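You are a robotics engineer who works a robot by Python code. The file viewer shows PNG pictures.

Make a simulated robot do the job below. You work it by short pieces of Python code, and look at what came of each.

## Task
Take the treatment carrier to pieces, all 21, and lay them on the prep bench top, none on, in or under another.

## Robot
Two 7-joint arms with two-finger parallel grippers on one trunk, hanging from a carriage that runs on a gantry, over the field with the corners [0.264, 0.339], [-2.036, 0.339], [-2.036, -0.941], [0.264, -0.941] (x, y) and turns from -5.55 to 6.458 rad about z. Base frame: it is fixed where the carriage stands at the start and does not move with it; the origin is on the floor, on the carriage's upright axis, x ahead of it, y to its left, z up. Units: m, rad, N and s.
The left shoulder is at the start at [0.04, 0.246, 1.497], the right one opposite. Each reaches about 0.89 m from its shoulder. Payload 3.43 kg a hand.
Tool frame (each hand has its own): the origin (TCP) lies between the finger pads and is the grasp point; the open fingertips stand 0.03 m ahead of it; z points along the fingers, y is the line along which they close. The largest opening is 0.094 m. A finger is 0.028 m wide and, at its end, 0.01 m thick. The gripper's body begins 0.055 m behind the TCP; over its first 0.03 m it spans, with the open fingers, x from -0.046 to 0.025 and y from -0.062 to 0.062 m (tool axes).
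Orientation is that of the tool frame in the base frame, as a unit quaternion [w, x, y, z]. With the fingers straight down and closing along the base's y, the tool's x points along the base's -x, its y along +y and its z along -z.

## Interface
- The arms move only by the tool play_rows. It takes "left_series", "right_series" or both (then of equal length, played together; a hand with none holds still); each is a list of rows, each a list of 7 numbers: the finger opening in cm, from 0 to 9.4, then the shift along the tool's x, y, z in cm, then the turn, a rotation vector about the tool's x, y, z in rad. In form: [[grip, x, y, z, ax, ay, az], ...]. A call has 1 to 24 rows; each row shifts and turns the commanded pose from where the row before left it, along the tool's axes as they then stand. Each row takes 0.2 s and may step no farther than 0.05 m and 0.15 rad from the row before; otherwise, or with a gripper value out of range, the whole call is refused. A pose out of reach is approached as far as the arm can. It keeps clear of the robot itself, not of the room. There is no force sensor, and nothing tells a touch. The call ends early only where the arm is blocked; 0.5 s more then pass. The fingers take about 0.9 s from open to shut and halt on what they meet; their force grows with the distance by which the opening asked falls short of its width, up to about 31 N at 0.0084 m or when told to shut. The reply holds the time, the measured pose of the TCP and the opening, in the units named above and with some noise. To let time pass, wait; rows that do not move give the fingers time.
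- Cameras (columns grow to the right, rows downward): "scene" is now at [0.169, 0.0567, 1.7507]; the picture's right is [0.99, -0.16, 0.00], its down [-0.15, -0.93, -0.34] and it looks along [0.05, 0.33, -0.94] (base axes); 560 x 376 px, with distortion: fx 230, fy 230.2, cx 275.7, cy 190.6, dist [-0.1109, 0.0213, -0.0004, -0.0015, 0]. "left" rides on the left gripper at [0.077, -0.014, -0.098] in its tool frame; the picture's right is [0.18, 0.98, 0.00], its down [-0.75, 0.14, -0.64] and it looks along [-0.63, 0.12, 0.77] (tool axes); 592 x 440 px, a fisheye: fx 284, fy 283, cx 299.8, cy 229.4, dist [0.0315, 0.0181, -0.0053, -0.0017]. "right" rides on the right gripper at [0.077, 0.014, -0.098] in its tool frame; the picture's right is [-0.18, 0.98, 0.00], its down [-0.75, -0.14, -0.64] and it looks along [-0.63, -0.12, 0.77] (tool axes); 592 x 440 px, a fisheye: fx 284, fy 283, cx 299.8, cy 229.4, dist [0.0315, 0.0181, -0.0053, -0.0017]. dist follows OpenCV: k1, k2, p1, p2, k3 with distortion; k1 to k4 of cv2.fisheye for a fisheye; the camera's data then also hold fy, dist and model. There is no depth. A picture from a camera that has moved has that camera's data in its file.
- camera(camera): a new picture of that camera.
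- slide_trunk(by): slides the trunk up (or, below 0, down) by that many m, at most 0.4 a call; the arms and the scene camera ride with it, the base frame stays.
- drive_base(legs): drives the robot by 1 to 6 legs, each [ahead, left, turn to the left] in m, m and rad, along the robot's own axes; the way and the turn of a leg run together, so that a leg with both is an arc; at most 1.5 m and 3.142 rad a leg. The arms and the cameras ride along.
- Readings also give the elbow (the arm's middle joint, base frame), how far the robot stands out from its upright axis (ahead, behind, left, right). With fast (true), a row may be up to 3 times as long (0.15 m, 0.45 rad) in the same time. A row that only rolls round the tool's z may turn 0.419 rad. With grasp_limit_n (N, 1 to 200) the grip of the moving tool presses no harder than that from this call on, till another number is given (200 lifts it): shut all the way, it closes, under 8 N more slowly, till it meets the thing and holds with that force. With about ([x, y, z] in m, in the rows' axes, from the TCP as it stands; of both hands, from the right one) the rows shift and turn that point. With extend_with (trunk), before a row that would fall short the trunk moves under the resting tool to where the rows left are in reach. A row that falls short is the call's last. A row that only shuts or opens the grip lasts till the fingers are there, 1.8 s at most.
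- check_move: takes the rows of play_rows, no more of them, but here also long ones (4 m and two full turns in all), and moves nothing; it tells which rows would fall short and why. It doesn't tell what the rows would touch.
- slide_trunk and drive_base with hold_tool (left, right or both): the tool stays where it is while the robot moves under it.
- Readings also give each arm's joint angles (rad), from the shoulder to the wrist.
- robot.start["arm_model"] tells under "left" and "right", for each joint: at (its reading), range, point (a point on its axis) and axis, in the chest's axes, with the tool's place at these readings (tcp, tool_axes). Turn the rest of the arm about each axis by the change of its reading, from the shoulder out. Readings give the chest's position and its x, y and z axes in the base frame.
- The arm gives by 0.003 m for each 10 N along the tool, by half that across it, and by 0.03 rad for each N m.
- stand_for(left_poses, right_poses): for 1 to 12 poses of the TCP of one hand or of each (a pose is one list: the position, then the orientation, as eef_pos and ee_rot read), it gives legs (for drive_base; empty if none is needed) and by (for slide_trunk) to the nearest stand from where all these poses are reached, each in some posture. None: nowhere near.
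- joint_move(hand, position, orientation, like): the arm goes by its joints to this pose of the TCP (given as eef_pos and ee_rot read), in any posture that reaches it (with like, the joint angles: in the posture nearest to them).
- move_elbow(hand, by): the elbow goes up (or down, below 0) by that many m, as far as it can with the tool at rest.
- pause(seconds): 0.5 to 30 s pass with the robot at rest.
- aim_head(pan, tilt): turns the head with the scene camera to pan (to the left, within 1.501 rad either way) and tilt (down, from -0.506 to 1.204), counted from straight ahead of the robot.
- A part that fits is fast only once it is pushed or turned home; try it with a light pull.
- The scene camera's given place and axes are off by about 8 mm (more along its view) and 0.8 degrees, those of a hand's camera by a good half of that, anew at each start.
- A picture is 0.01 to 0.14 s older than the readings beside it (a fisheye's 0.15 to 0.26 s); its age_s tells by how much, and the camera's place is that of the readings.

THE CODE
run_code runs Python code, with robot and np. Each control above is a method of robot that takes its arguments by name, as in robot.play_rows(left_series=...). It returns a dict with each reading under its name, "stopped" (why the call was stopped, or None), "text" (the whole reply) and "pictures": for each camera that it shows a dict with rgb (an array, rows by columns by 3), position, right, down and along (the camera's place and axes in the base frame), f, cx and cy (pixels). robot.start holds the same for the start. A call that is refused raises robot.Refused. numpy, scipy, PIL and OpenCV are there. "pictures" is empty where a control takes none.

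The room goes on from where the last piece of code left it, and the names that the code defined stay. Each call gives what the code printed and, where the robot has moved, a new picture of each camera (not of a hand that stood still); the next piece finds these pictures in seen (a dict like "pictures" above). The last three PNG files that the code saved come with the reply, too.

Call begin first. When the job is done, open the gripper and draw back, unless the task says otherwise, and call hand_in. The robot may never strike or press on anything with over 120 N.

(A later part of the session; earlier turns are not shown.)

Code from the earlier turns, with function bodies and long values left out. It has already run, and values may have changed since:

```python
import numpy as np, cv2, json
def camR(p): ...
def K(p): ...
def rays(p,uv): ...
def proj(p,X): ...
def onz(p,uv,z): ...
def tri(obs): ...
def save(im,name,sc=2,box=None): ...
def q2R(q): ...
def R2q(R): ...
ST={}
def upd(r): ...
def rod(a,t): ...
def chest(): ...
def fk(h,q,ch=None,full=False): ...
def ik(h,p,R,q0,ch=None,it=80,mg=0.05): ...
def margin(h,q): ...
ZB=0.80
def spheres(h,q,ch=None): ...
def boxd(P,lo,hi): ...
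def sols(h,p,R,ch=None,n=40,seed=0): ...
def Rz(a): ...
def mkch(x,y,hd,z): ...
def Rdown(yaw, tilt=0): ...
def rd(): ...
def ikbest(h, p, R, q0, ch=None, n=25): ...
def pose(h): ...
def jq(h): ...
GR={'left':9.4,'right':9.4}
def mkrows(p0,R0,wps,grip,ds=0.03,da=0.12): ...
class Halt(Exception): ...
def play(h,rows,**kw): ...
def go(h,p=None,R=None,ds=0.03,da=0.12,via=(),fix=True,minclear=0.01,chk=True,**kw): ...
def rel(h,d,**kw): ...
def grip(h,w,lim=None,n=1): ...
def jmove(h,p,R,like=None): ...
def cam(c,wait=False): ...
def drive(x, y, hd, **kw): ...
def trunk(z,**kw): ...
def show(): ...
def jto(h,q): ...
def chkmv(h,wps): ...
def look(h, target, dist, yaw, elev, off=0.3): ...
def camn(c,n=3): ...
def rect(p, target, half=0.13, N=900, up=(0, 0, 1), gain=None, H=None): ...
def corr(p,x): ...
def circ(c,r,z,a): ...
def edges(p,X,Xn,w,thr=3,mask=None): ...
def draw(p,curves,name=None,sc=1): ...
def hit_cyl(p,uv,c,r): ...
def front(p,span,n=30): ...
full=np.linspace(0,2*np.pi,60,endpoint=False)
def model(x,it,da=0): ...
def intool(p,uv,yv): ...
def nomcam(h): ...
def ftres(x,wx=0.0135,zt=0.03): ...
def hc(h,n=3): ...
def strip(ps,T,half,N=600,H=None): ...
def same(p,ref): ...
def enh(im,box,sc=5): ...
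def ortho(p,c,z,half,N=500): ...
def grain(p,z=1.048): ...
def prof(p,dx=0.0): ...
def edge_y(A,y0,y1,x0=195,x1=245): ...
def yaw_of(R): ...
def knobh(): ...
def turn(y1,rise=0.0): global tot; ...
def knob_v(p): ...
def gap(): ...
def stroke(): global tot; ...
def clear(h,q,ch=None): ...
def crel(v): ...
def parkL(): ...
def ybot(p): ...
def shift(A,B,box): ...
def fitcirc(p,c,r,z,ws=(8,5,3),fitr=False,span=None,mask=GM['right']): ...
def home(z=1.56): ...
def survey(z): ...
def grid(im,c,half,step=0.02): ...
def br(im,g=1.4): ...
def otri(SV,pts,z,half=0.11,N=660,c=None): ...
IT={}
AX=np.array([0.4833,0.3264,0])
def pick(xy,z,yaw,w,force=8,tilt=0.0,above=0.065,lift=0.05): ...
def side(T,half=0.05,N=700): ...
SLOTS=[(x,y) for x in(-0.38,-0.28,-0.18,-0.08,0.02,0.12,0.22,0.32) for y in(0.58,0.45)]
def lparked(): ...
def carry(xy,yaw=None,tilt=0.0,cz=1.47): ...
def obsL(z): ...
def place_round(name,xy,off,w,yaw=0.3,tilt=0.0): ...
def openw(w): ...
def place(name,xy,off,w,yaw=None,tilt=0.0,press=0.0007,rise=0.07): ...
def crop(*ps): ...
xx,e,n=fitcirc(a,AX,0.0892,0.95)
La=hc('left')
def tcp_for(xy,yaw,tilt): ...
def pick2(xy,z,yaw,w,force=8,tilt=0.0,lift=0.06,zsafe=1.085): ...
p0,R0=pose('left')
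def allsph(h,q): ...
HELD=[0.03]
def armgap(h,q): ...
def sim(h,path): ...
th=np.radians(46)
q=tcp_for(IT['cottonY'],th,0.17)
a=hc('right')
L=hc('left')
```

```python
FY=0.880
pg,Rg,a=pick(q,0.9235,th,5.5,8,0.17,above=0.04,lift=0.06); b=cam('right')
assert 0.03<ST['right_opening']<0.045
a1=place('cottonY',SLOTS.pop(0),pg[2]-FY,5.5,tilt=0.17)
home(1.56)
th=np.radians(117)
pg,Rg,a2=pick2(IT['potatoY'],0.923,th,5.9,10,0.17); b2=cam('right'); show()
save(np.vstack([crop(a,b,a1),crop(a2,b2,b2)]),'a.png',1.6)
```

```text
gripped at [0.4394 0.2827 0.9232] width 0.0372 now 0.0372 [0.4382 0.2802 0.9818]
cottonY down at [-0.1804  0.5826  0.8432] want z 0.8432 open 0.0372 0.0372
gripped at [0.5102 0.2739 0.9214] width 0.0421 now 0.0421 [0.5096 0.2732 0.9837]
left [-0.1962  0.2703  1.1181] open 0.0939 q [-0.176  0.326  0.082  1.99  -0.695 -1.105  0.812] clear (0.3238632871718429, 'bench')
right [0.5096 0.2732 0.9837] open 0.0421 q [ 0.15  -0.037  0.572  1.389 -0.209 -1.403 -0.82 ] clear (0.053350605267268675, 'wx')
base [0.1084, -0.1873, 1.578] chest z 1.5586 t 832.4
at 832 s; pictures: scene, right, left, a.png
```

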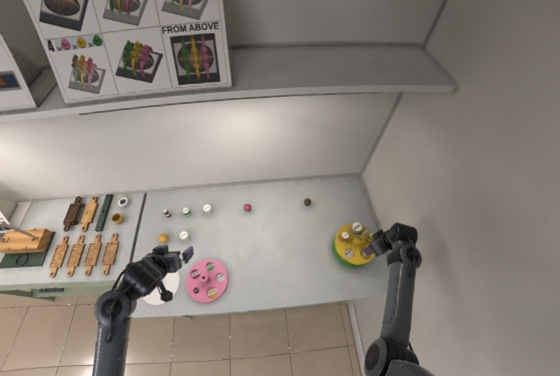

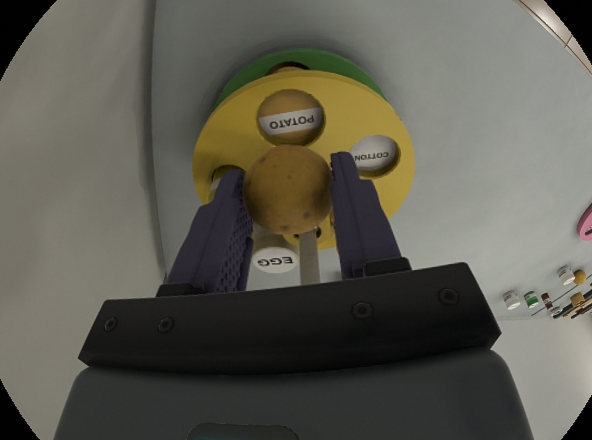

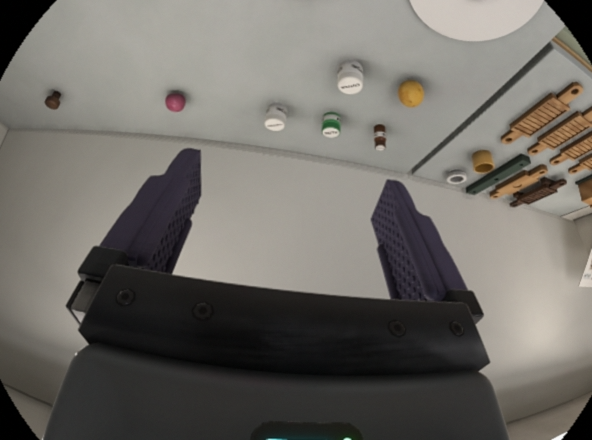

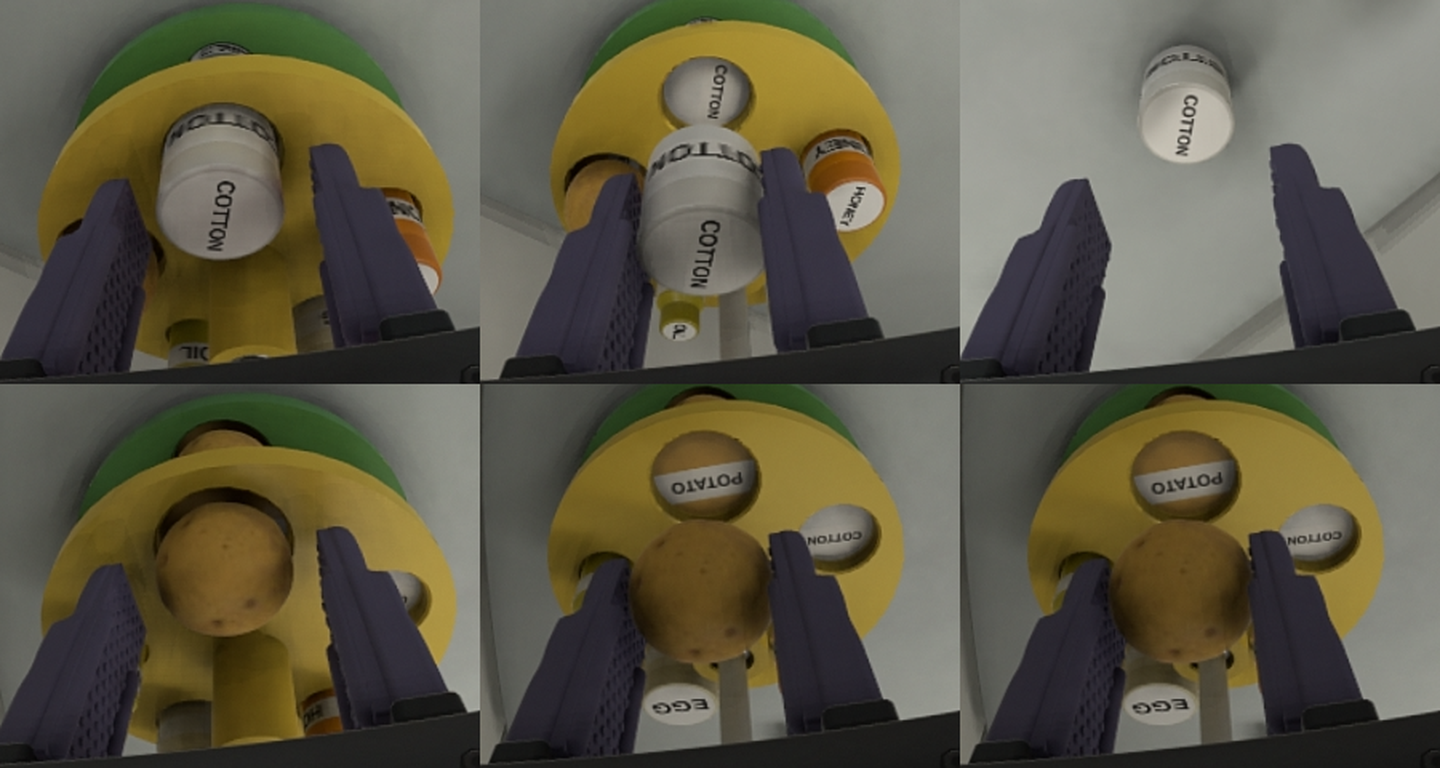

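```python
a1=place('potatoY',SLOTS.pop(0),0.9227-FY,5.9,tilt=0.17)
def zavg(pg,zc,lift=0.06): return float(np.mean([pg[2],zc,pose('right')[0][2]-lift]))
home(1.56)
th=np.radians(-27)
pg,Rg,a2=pick2(IT['honey'],0.9235,th,5.0,8,0.17); zg=zavg(pg,0.9235); b2=cam('right')
assert 0.025<ST['right_opening']<0.04
a3=place('honey',SLOTS.pop(0),zg-FY,5.0,tilt=0.17)
save(crop(a1,a2,b2,a3),'a.png',1.5)
```

```text
potatoY down at [-0.1787  0.4516  0.8427] want z 0.8427 open 0.0421 0.0421
gripped at [0.4273 0.3546 0.9234] width 0.0315 now 0.0315 [0.429  0.3559 0.9831]
honey down at [-0.0815  0.5801  0.8438] want z 0.8433 open 0.0315 0.0314
at 893 s; pictures: scene, right, left, a.png
```

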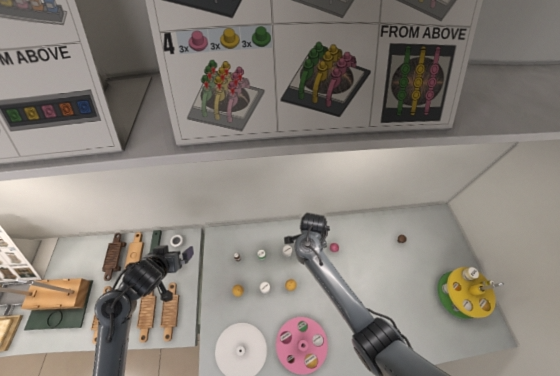

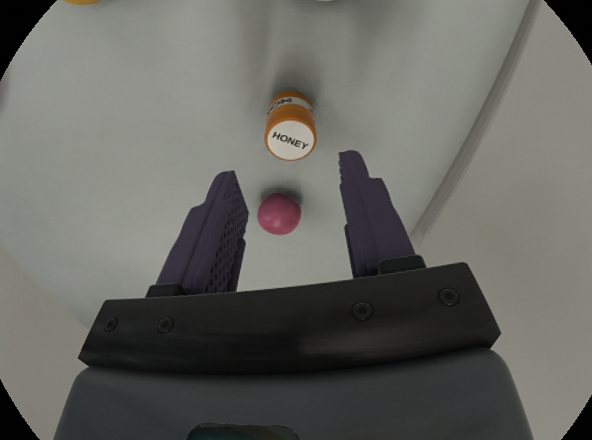

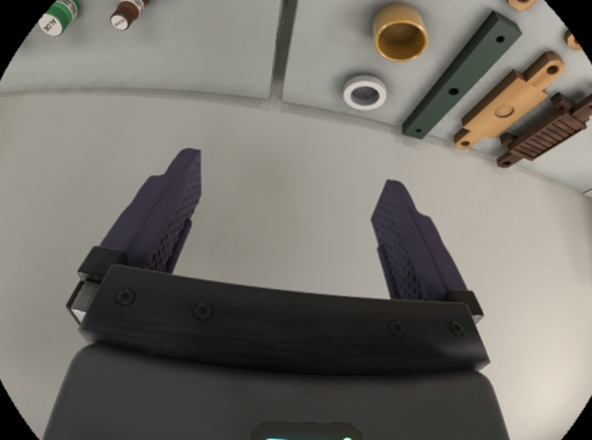

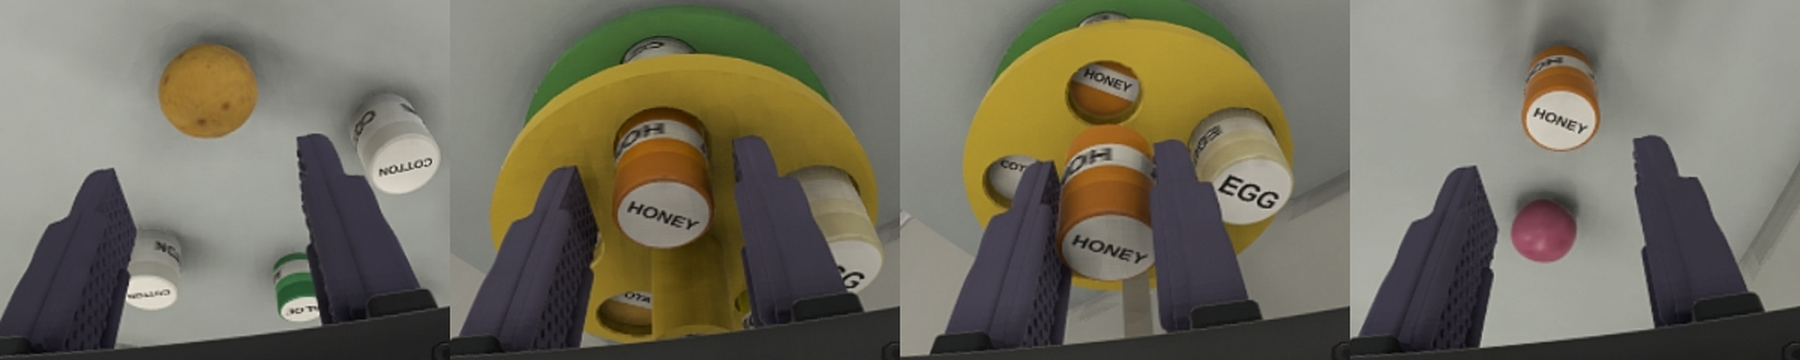

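```python
home(1.56)
th=np.radians(56); q=IT['egg'][:2]; GR['right']=6.0
go('right',[0.40,0.39,1.09],Rdown(th),fix=False)
go('right',[q[0],q[1],1.085],Rdown(th),fix=False)
go('left',*look('left',AX+[0,0,1.0],0.38,0.1,0.0,0.42),fix=False)
go('right',[q[0],q[1],0.96],Rdown(th),ds=0.015)
L=hc('left'); save(rect(L,AX+[0,0.02,1.0],0.13,800),'a.png',1); show()
```

```text
left [0.2222 0.3151 1.0269] open 0.0939 q [ 0.688 -0.103 -0.698  0.401 -0.927  0.194 -0.211] clear (0.16358097886768255, 'bench')
right [0.4914 0.3856 0.9616] open 0.0604 q [ 0.66   0.129  0.276  0.522  0.178 -1.183  0.138] clear (0.07197851432853344, 'wx')
base [0.0969, -0.193, 1.576] chest z 1.5602 t 911.4
at 911 s; pictures: scene, right, left, a.png
```

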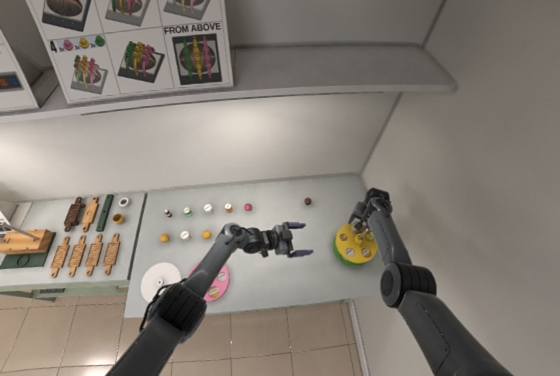

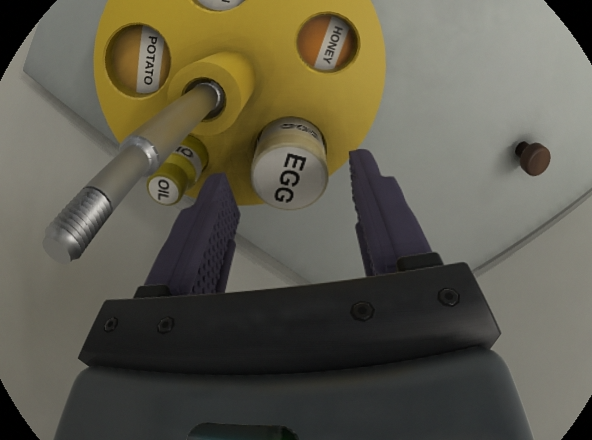

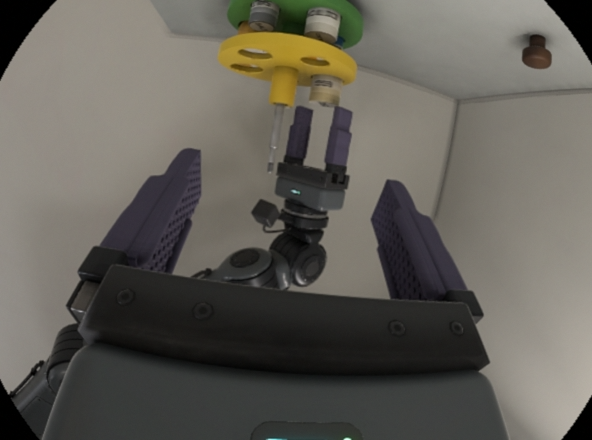

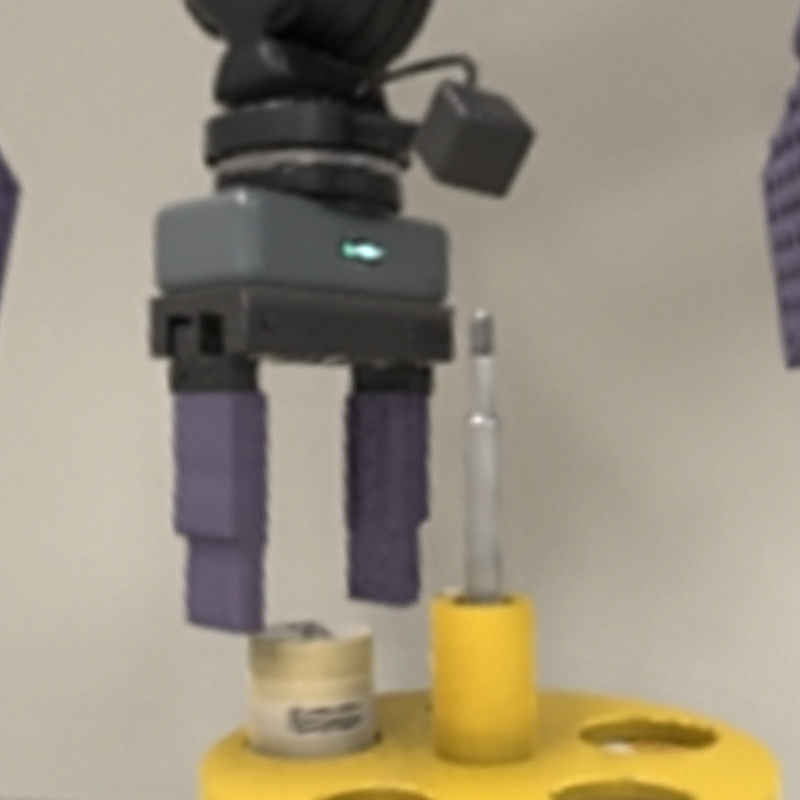

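```python
rel('right',[0,0,0.06],ds=0.02); parkL(); trunk(1.51)
pg,Rg,a=pick(q,0.929,th,6.0,8,0,above=0.035,lift=0.06); zg=zavg(pg,0.929); b=cam('right'); show()
assert 0.035<ST['right_opening']<0.048
trunk(1.57)
a1=place('egg',SLOTS.pop(0),zg-FY,6.0)
save(crop(a,b,a1),'a.png',1.5)
```

```text
gripped at [0.4928 0.3855 0.9288] width 0.0412 now 0.0412 [0.4945 0.3851 0.9876]
left [-0.2031  0.266   1.0678] open 0.0939 q [-0.192  0.298  0.105  1.991 -0.679 -1.096  0.764] clear (0.27171874066280355, 'bench')
right [0.4945 0.3851 0.9876] open 0.0412 q [ 0.534  0.11   0.225  0.951  0.272 -1.491  0.084] clear (0.06876269588323405, 'wx')
base [0.0969, -0.193, 1.576] chest z 1.5098 t 926.1
egg down at [-0.0788  0.4504  0.8503] want z 0.8485 open 0.0412 0.0412
at 949 s; pictures: scene, right, left, a.png
```

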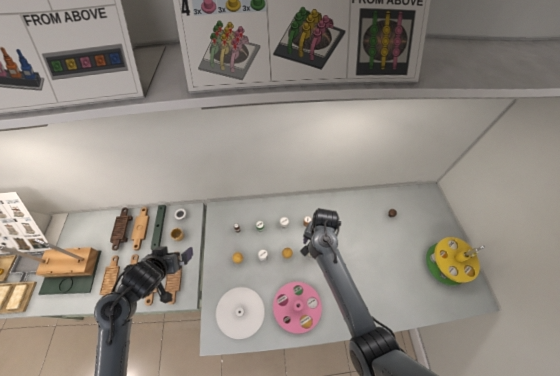

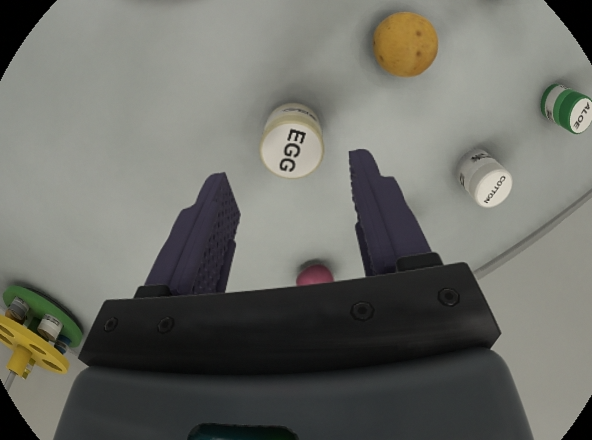

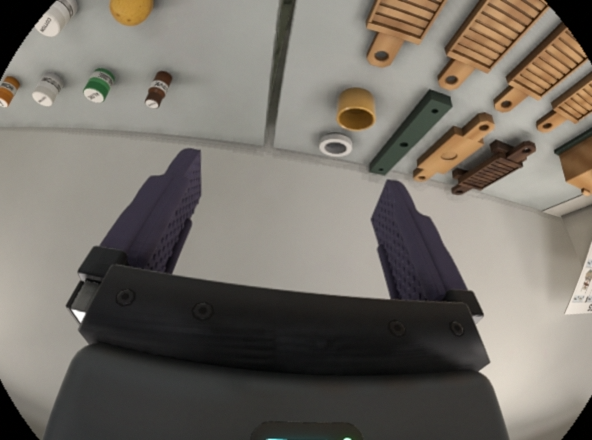

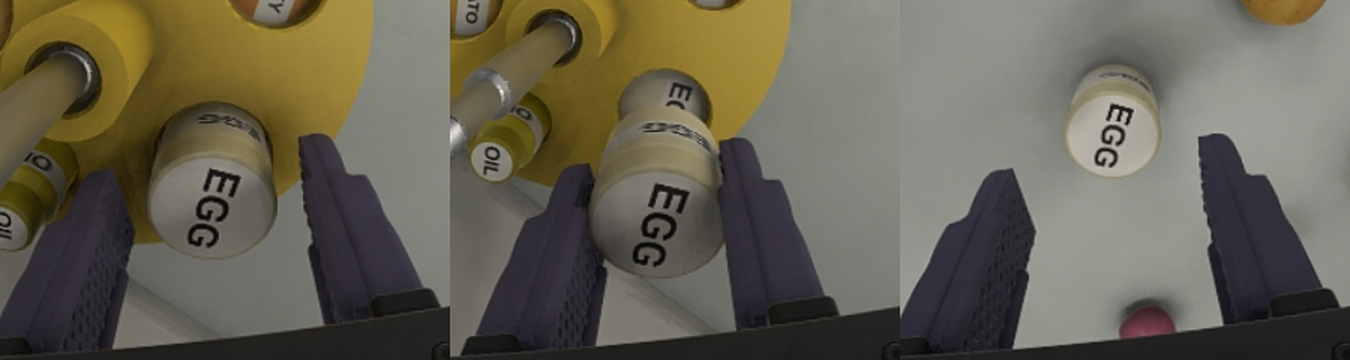

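```python
home(1.56)
th=np.radians(-15); q=IT['oil'][:2]; GR['right']=4.6
go('right',[0.40,0.33,1.095],Rdown(0.3),fix=False)
go('right',[q[0],q[1],1.09],Rdown(th),fix=False)
go('right',[q[0],q[1],1.04],Rdown(th),fix=False)
trunk(1.51); show()
pg,Rg,a=pick(q,0.927,th,4.6,8,0,above=0.04,lift=0.06); zg=zavg(pg,0.927); b=cam('right'); show()
assert 0.018<ST['right_opening']<0.03
trunk(1.57)
a1=place('oil',SLOTS.pop(0),zg-FY,4.6)
save(crop(a,b,a1),'a.png',1.5); print(SLOTS)
```

```text
left [-0.1861  0.2673  1.073 ] open 0.0939 q [-0.19   0.29   0.115  2.    -0.7   -1.107  0.773] clear (0.27592941822037587, 'bench')
right [0.5414 0.335  0.9919] open 0.0459 q [ 0.454  0.103  0.25   1.086  0.679 -1.548  0.878] clear (0.04230676928120794, 'wx')
base [0.1114, -0.194, 1.563] chest z 1.5105 t 964.6
gripped at [0.5412 0.3368 0.9262] width 0.0261 now 0.0261 [0.5413 0.3383 0.9874]
left [-0.1861  0.2674  1.073 ] open 0.0939 q [-0.19   0.29   0.115  2.    -0.7   -1.105  0.773] clear (0.27594266109297527, 'bench')
right [0.5413 0.3383 0.9874] open 0.0261 q [ 0.468  0.094  0.264  1.054  0.684 -1.517  0.864] clear (0.04308613506877493, 'wx')
base [0.1114, -0.194, 1.563] chest z 1.5105 t 973.6
oil down at [0.0202 0.4494 0.8462] want z 0.8469 open 0.0261 0.0261
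[(0.12, 0.58), (0.12, 0.45), (0.22, 0.58), (0.22, 0.45), (0.32, 0.45)]
at 997 s; pictures: scene, right, left, a.png
```

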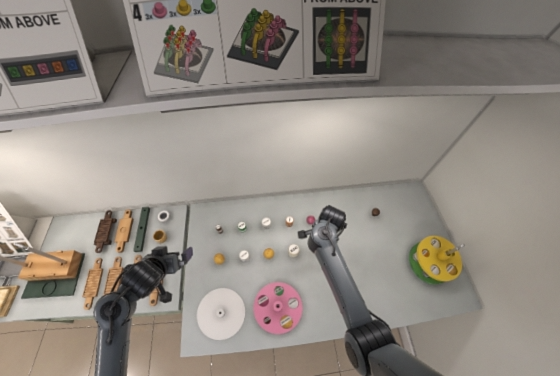

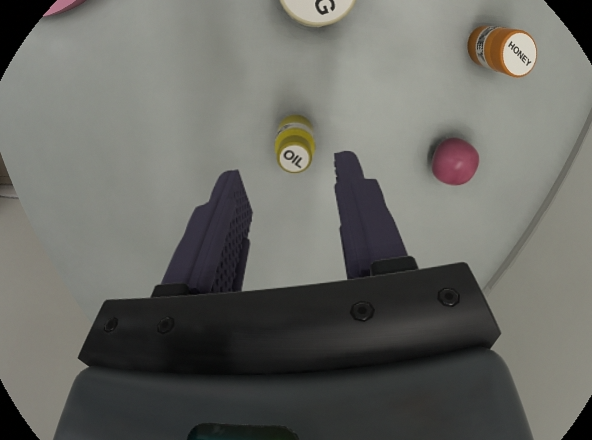

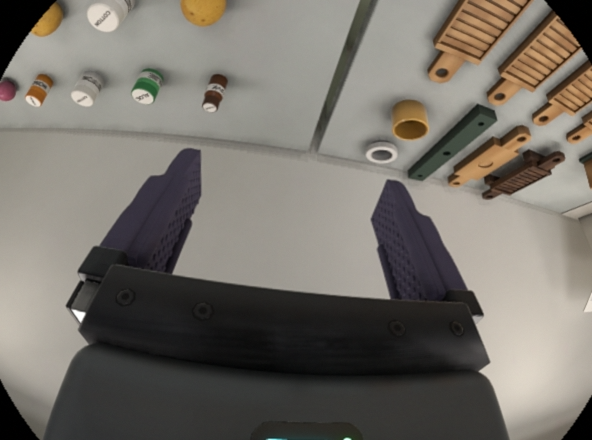

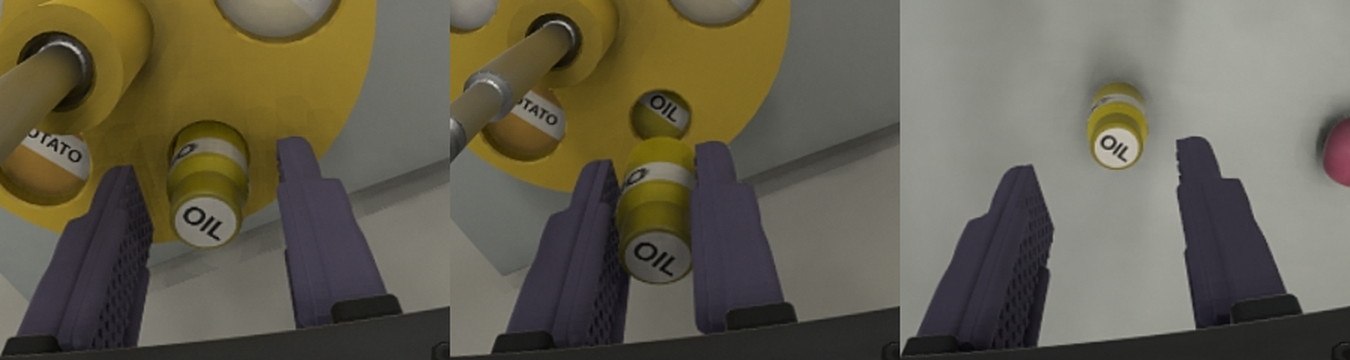

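```python
home(1.54); drive(0.12,-0.26,np.pi/2)
TI=np.radians(45); YW=np.radians(80); RT=Rdown(YW,TI); GR['right']=5.6
def hubtcp(c,z): return np.array([c[0],c[1],z])-0.015*RT[:,2]
go('right',[0.30,0.18,1.06],RT,fix=False)
go('right',hubtcp(AX,0.918)-0.09*RT[:,2],RT)
a=hc('right'); xx,e,n=fitcirc(a,AX,0.0892,0.888,span=YW+np.linspace(-1.7,1.7,40)); print(xx,e,n)
save(draw(a,[circ(xx,xx[2],0.888,full),circ(xx,0.0165,0.9365,full)],sc=2),'b.png',1)
go('left',*look('left',AX+[0,0,0.95],0.36,0.45,0.12,0.45),fix=False)
go('right',hubtcp(AX,0.918)-0.02*RT[:,2],RT,ds=0.012)
La=hc('left'); save(rect(La,AX+[0,0,0.95],0.14,800),'a.png',1); show()
```

```text
Traceback (most recent call last):
  File "code59", line 6, in <module>
    go('right',hubtcp(AX,0.918)-0.09*RT[:,2],RT)
    ~~^^^^^^^^^^^^^^^^^^^^^^^^^^^^^^^^^^^^^^^^^^
  File "code7", line 34, in go
    if not ok or w[0]<minclear: raise Halt(f'plan: reach {ok} clear {w} margin {mm}')
                                ^^^^^^^^^^^^^^^^^^^^^^^^^^^^^^^^^^^^^^^^^^^^^^^^^^^^^
Halt: plan: reach True clear (-0.0053399038005456645, 'wx') margin 0.6262902791530143
at 1008 s; pictures: scene, right, left
```

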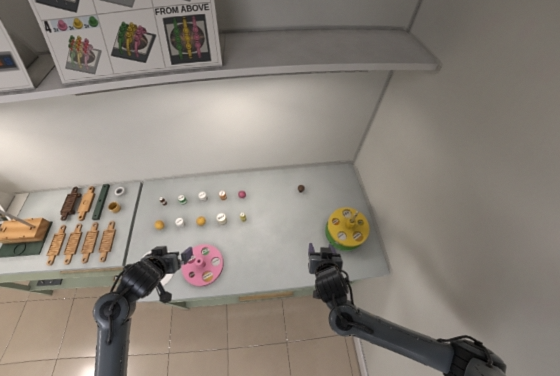

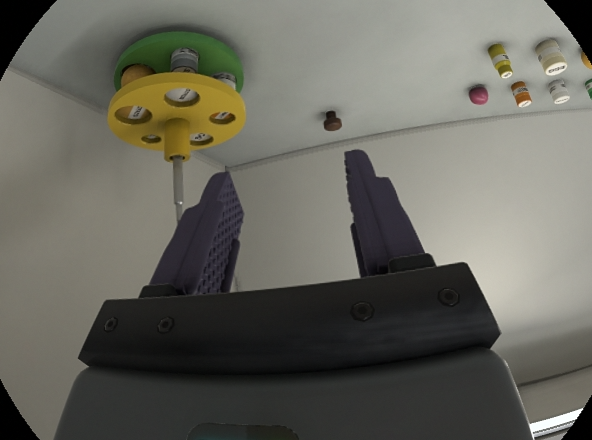

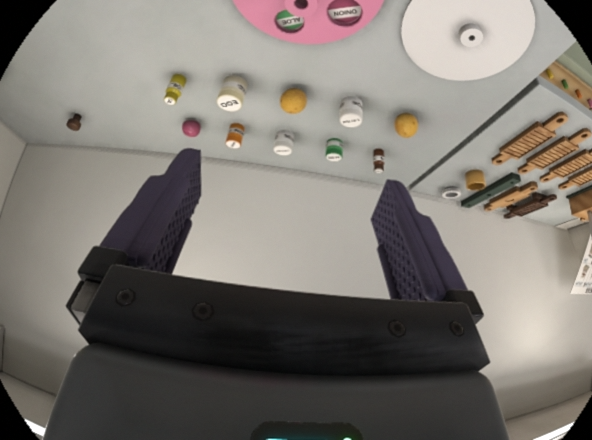

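```python
show(); print(ST['right_elbow'],ST['stands out'])
drive(0.04,-0.36,np.pi/2)
r=upd(robot.move_elbow(hand='right',by=-0.04)); print(r['stopped']); show(); print(ST['right_elbow'],ST['stands out'])
for z in(0.918,1.0,1.10):
    q_,ok=ikbest('right',hubtcp(AX,z),RT,jq('right')); print(z,ok,q_,clear('right',q_))
```

```text
left [-0.1812  0.2036  1.104 ] open 0.0939 q [-0.187  0.286  0.122  2.002 -0.714 -1.11   0.78 ] clear (0.3086096754168298, 'bench')
right [0.2989 0.1789 1.0619] open 0.0559 q [ 0.108  0.592 -1.056  1.908  0.855 -1.054  0.501] clear (0.03778153368759346, 'wx')
base [0.1206, -0.2584, 1.567] chest z 1.5404 t 1008.4
[0.5305, -0.1732, 1.2467] [0.489, 0.094, 0.415, 0.49]
None
left [-0.2645  0.1041  1.1045] open 0.0939 q [-0.187  0.286  0.122  2.002 -0.714 -1.11   0.78 ] clear (0.3298205171993719, 'bench')
right [0.2163 0.0809 1.0623] open 0.0559 q [-0.168  0.3   -0.649  1.915  0.792 -0.901  0.105] clear (0.20741207249691307, 'wx')
base [0.0338, -0.3562, 1.563] chest z 1.5403 t 1011.7
[0.3615, -0.3506, 1.2128] [0.489, 0.094, 0.415, 0.403]
0.918 False [ 0.7745  0.2741 -0.3005  0.0849 -0.144  -0.0342  0.4249] (0.09197859911235498, 'wx')
1.0 True [ 0.4648  0.3855 -0.1381  0.8386 -0.2274 -0.4769  0.4797] (0.08782547191203074, 'wx')
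1.1 True [ 0.3895  0.3893  0.0378  1.2032 -0.3634 -0.7806  0.4944] (0.08781191207972952, 'wx')
at 1012 s; pictures: scene, right, left
```

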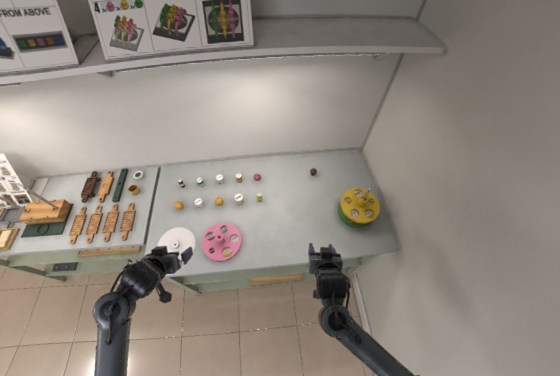

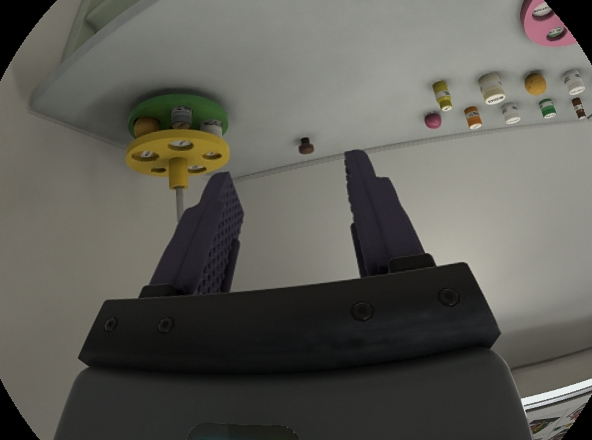

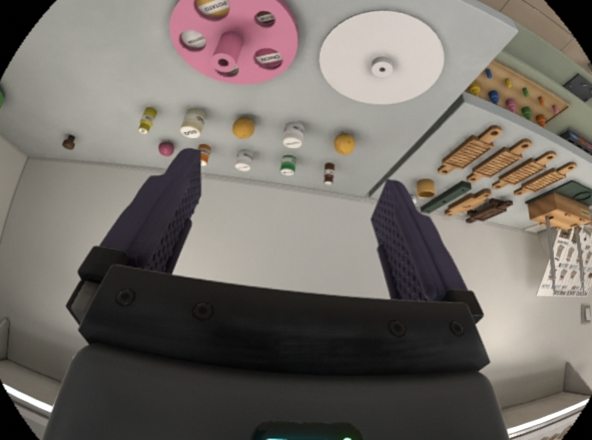

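```python
trunk(1.44)
for z in(0.918,1.0,1.10):
    q_,ok=ikbest('right',hubtcp(AX,z),RT,jq('right')); print(z,ok,q_,clear('right',q_))
go('right',[0.40,0.15,1.0],RT,fix=False); print(ST['right_elbow'],ST['stands out'])
go('right',hubtcp(AX,0.918)-0.09*RT[:,2],RT); print(ST['right_elbow'],ST['stands out'])
a=hc('right'); xx,e,n=fitcirc(a,AX,0.0892,0.888,span=YW+np.linspace(-1.7,1.7,40)); print(xx,e,n)
save(draw(a,[circ(xx,xx[2],0.888,full),circ(xx,0.0165,0.9365,full)],sc=2),'b.png',1)
go('left',*look('left',AX+[0,0,0.95],0.40,0.6,0.12,0.45),fix=False)
go('right',hubtcp(AX,0.918)-0.03*RT[:,2],RT,ds=0.012)
La=hc('left'); save(rect(La,AX+[0,0,0.95],0.14,800),'a.png',1); show()
```

```text
0.918 True [ 0.4416  0.3941 -0.1125  0.9159 -0.2476 -0.5317  0.4875] (0.07785378655252687, 'carrier')
1.0 True [ 0.3898  0.3905  0.0349  1.1985 -0.3613 -0.7756  0.4948] (0.08781184561093106, 'wx')
1.1 True [ 0.44    0.2836  0.2532  1.4107 -0.4854 -1.0668  0.4023] (0.08782205505621823, 'wx')
[0.3997, -0.3423, 1.121] [0.545, 0.094, 0.415, 0.431]
[0.411, -0.2336, 1.1374] [0.65, 0.094, 0.415, 0.482]
[0.4835 0.3271 0.0892] 0.45293487522295794 34
left [0.2523 0.1819 1.0075] open 0.0939 q [ 0.431 -0.161 -0.749  1.133 -0.319 -0.508  0.194] clear (0.16261174084647703, 'bench')
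right [0.4782 0.2943 0.951 ] open 0.0559 q [ 0.326  0.37   0.009  1.131 -0.272 -0.654  0.445] clear (0.09163608545966853, 'wx')
base [0.0337, -0.3563, 1.563] chest z 1.442 t 1024.8
at 1025 s; pictures: scene, right, left, b.png, a.png
```

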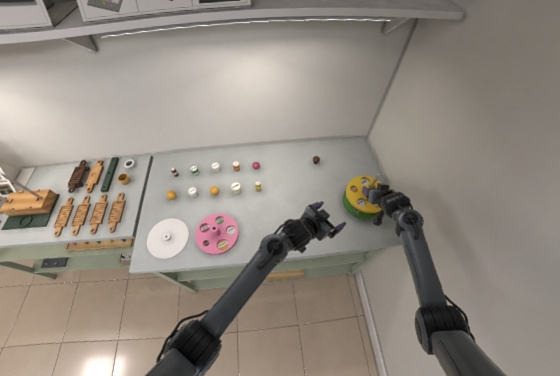

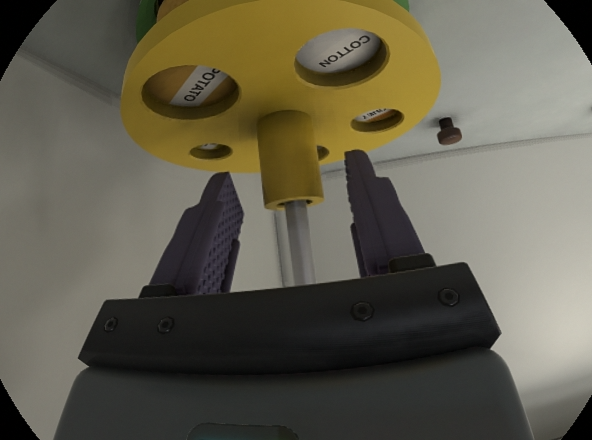

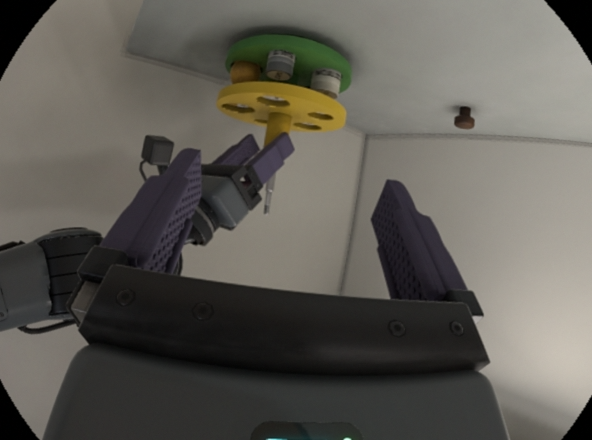

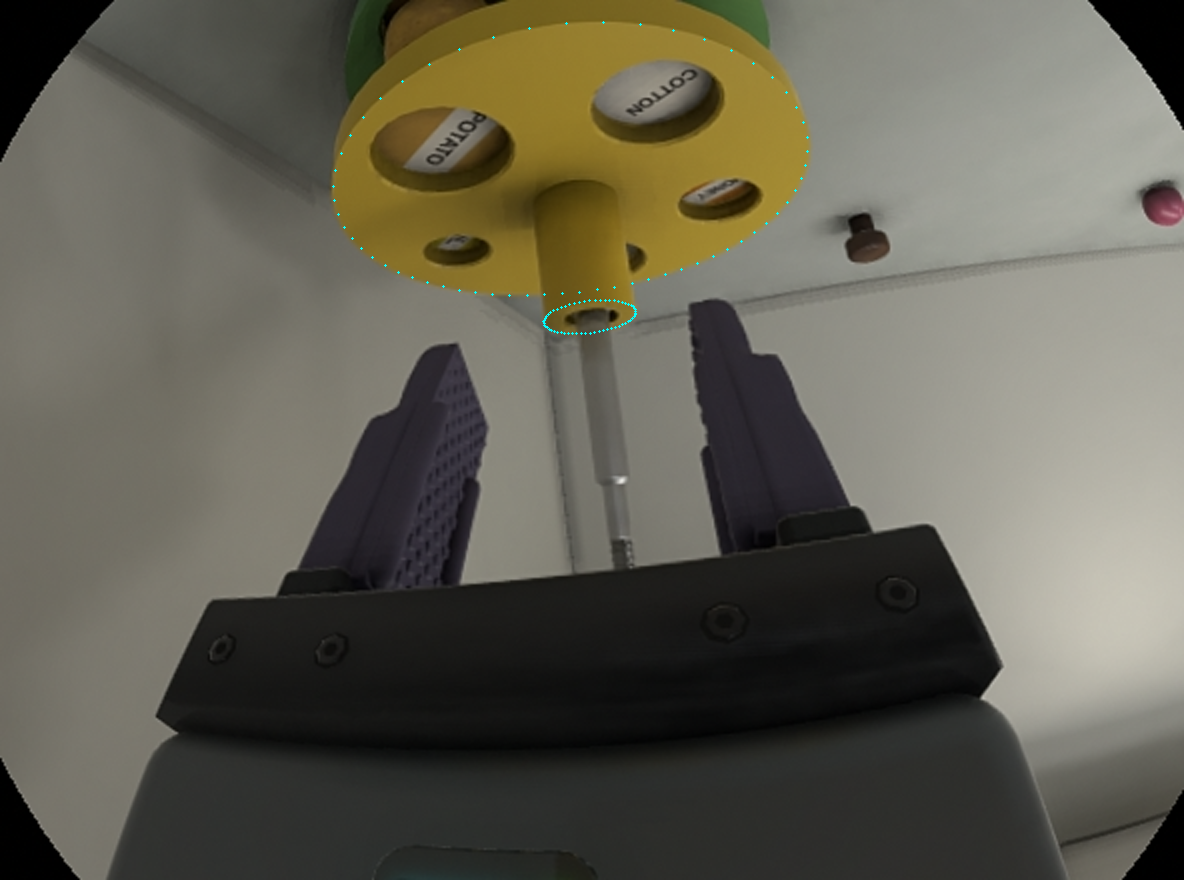

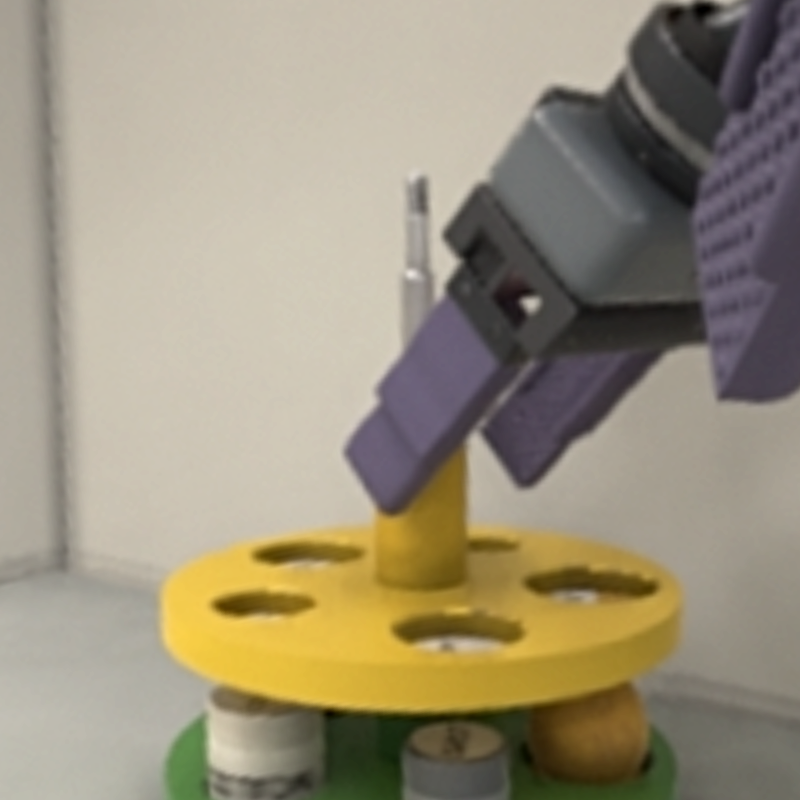

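```python
go('right',hubtcp(AX,0.918),RT,ds=0.006)
La=hc('left')
grip('right',0,lim=20); play('right',[[0,0,0,0,0,0,0]]*2); pg,Rg=pose('right'); print(pg,hubtcp(AX,0.918),ST['right_opening'])
Lb=same(hc('left'),La)
rel('right',[0,0,0.02],ds=0.003); print(pose('right')[0])
Lc=same(hc('left'),La)
save(strip([La,Lb,Lc],AX+[0,0,0.92],0.14),'a.png',1)
```

```text
[0.4808 0.3163 0.9288] [0.4815 0.316  0.9286] 0.0363
[0.4816 0.3172 0.9479]
at 1032 s; pictures: scene, right, a.png
```

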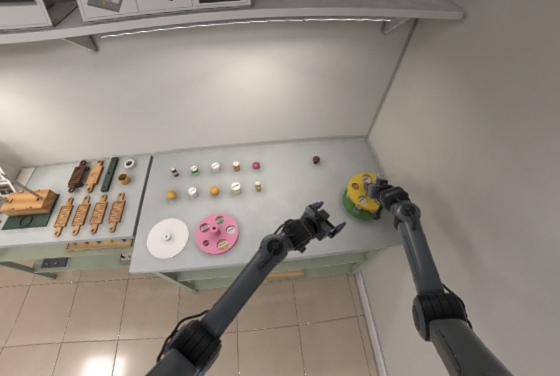

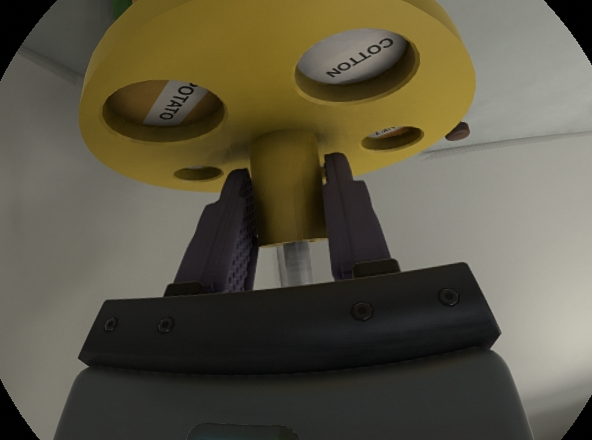

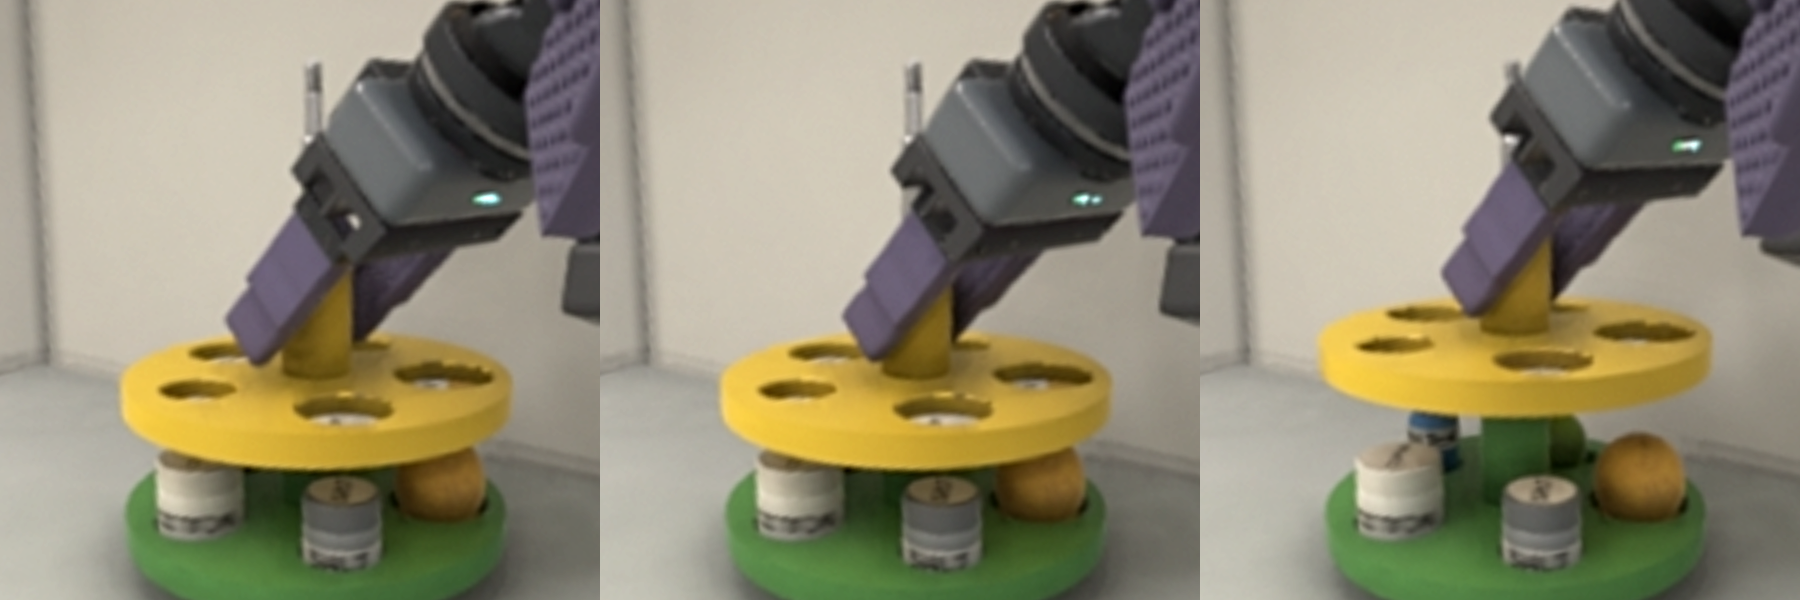

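```python
rel('right',[0,0,-0.02],ds=0.003); openw(4.8)
go('right',hubtcp(AX,0.924),RT,ds=0.004)
grip('right',0,lim=22); play('right',[[0,0,0,0,0,0,0]]*2); pg,Rg=pose('right'); print(pg,hubtcp(AX,0.924),ST['right_opening'])
rel('right',[0,0,0.04],ds=0.003); print(pose('right')[0],ST['right_opening'])
Lb=same(hc('left'),La)
rel('right',[0,0,0.04],ds=0.003); print(pose('right')[0],ST['right_opening'],ST['right_elbow'])
Lc=same(hc('left'),La)
save(strip([La,Lb,Lc],AX+[0,0,0.92],0.14),'a.png',1)
```

```text
[0.4827 0.3167 0.9348] [0.4815 0.316  0.9346] 0.0324
[0.4817 0.3167 0.9736] 0.0324
[0.4837 0.3159 1.0125] 0.0324 [0.409, -0.1692, 1.1617]
at 1046 s; pictures: scene, right, a.png
```

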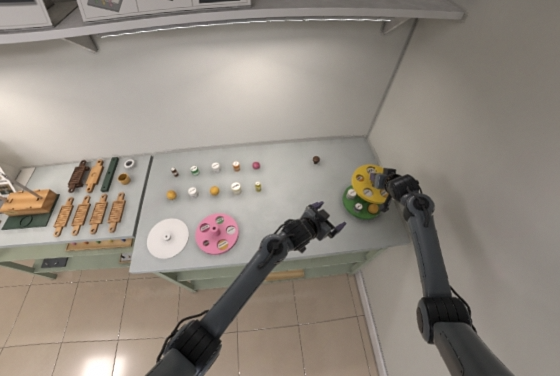

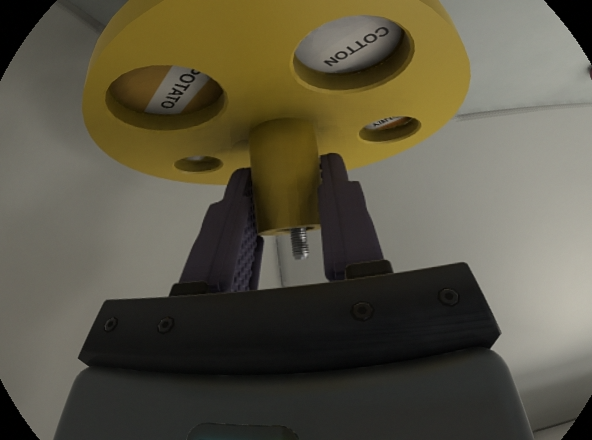

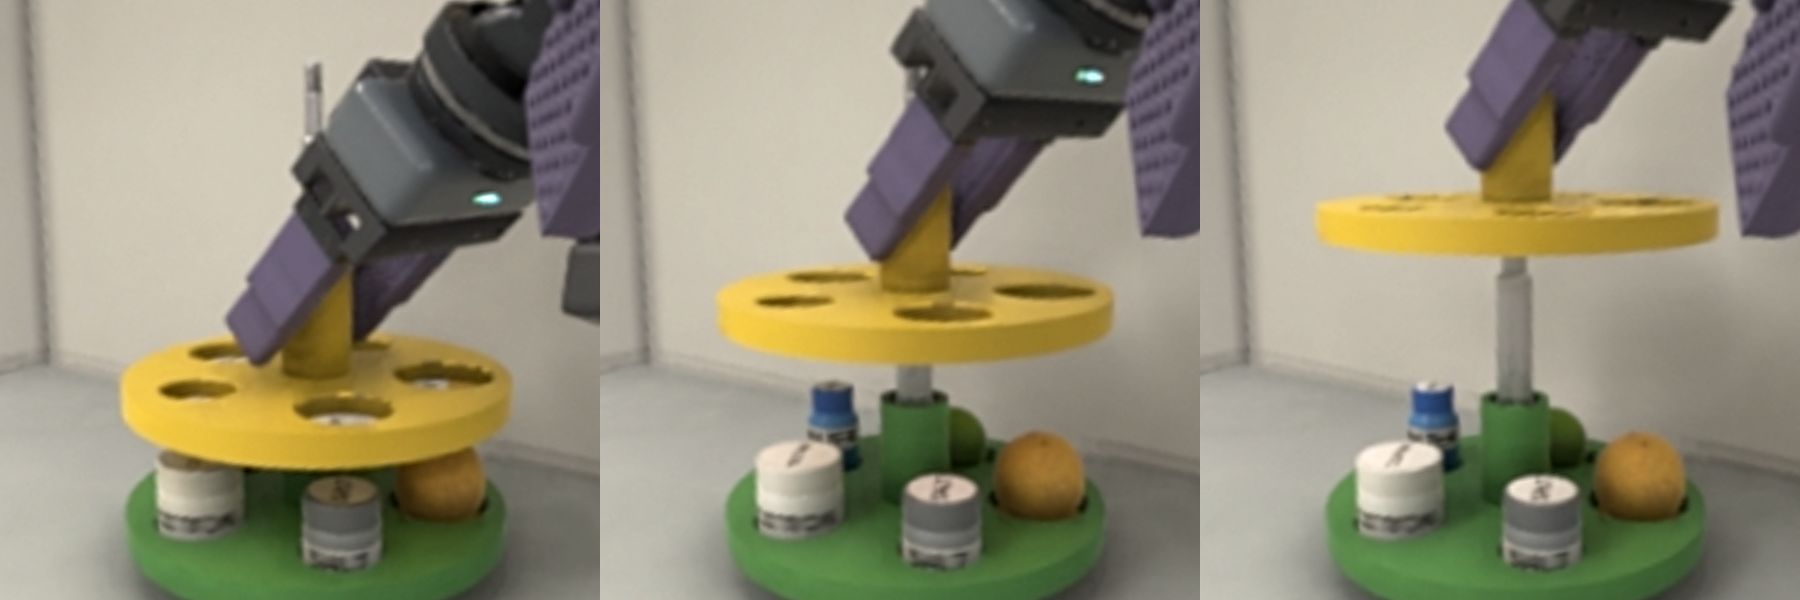

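```python
rel('right',[0,0,0.10],ds=0.005); print(pose('right')[0],ST['right_opening'],ST['right_elbow'])
Lc=same(hc('left'),La); save(rect(Lc,AX+[0,0,0.97],0.16,700),'a.png',1)
parkL(); HELD[0]=0.1
offY=0.9346-0.8745
go('right',[0.32,0.28,pose('right')[0][2]],RT,ds=0.015,fix=False); print(ST['right_elbow'],ST['stands out'])
D_=np.array([0.04,0.245,0]); drive(-0.22,-0.40,np.pi/2); trunk(1.40)
pt=hubtcp(D_,0); pt[2]=ZB+offY
go('right',pt+[0,0,0.09],RT,ds=0.02,fix=False)
go('right',pt+[0,0,0.012],RT,ds=0.012)
a=hc('right'); zt=pose('right')[0][2]-offY+0.0135
xx,e,n=fitcirc(a,D_,0.0892,zt,span=YW+np.linspace(-2.0,2.0,40),fitr=True); print(xx,e,n)
save(draw(a,[circ(xx,xx[2],zt,full)],sc=1.5),'b.png',1); show()
```

```text
[0.4834 0.3177 1.1134] 0.0324 [0.4076, -0.1552, 1.1718]
[0.3864, -0.1909, 1.1436] [0.67, 0.094, 0.416, 0.422]
[0.0412 0.2505 0.0924] 0.2476265882078856 23
left [-0.522   0.0558  0.9583] open 0.0939 q [-0.194  0.307  0.108  1.993 -0.695 -1.093  0.782] clear (0.21129291787068682, 'bench')
right [0.0387 0.2348 0.8724] open 0.0324 q [ 0.342  0.335 -0.557  1.216  0.091 -0.745  0.702] clear (0.05356863297095851, 'bench')
base [-0.2216, -0.4065, 1.569] chest z 1.3993 t 1066.9
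at 1067 s; pictures: scene, right, left, a.png, b.png
```

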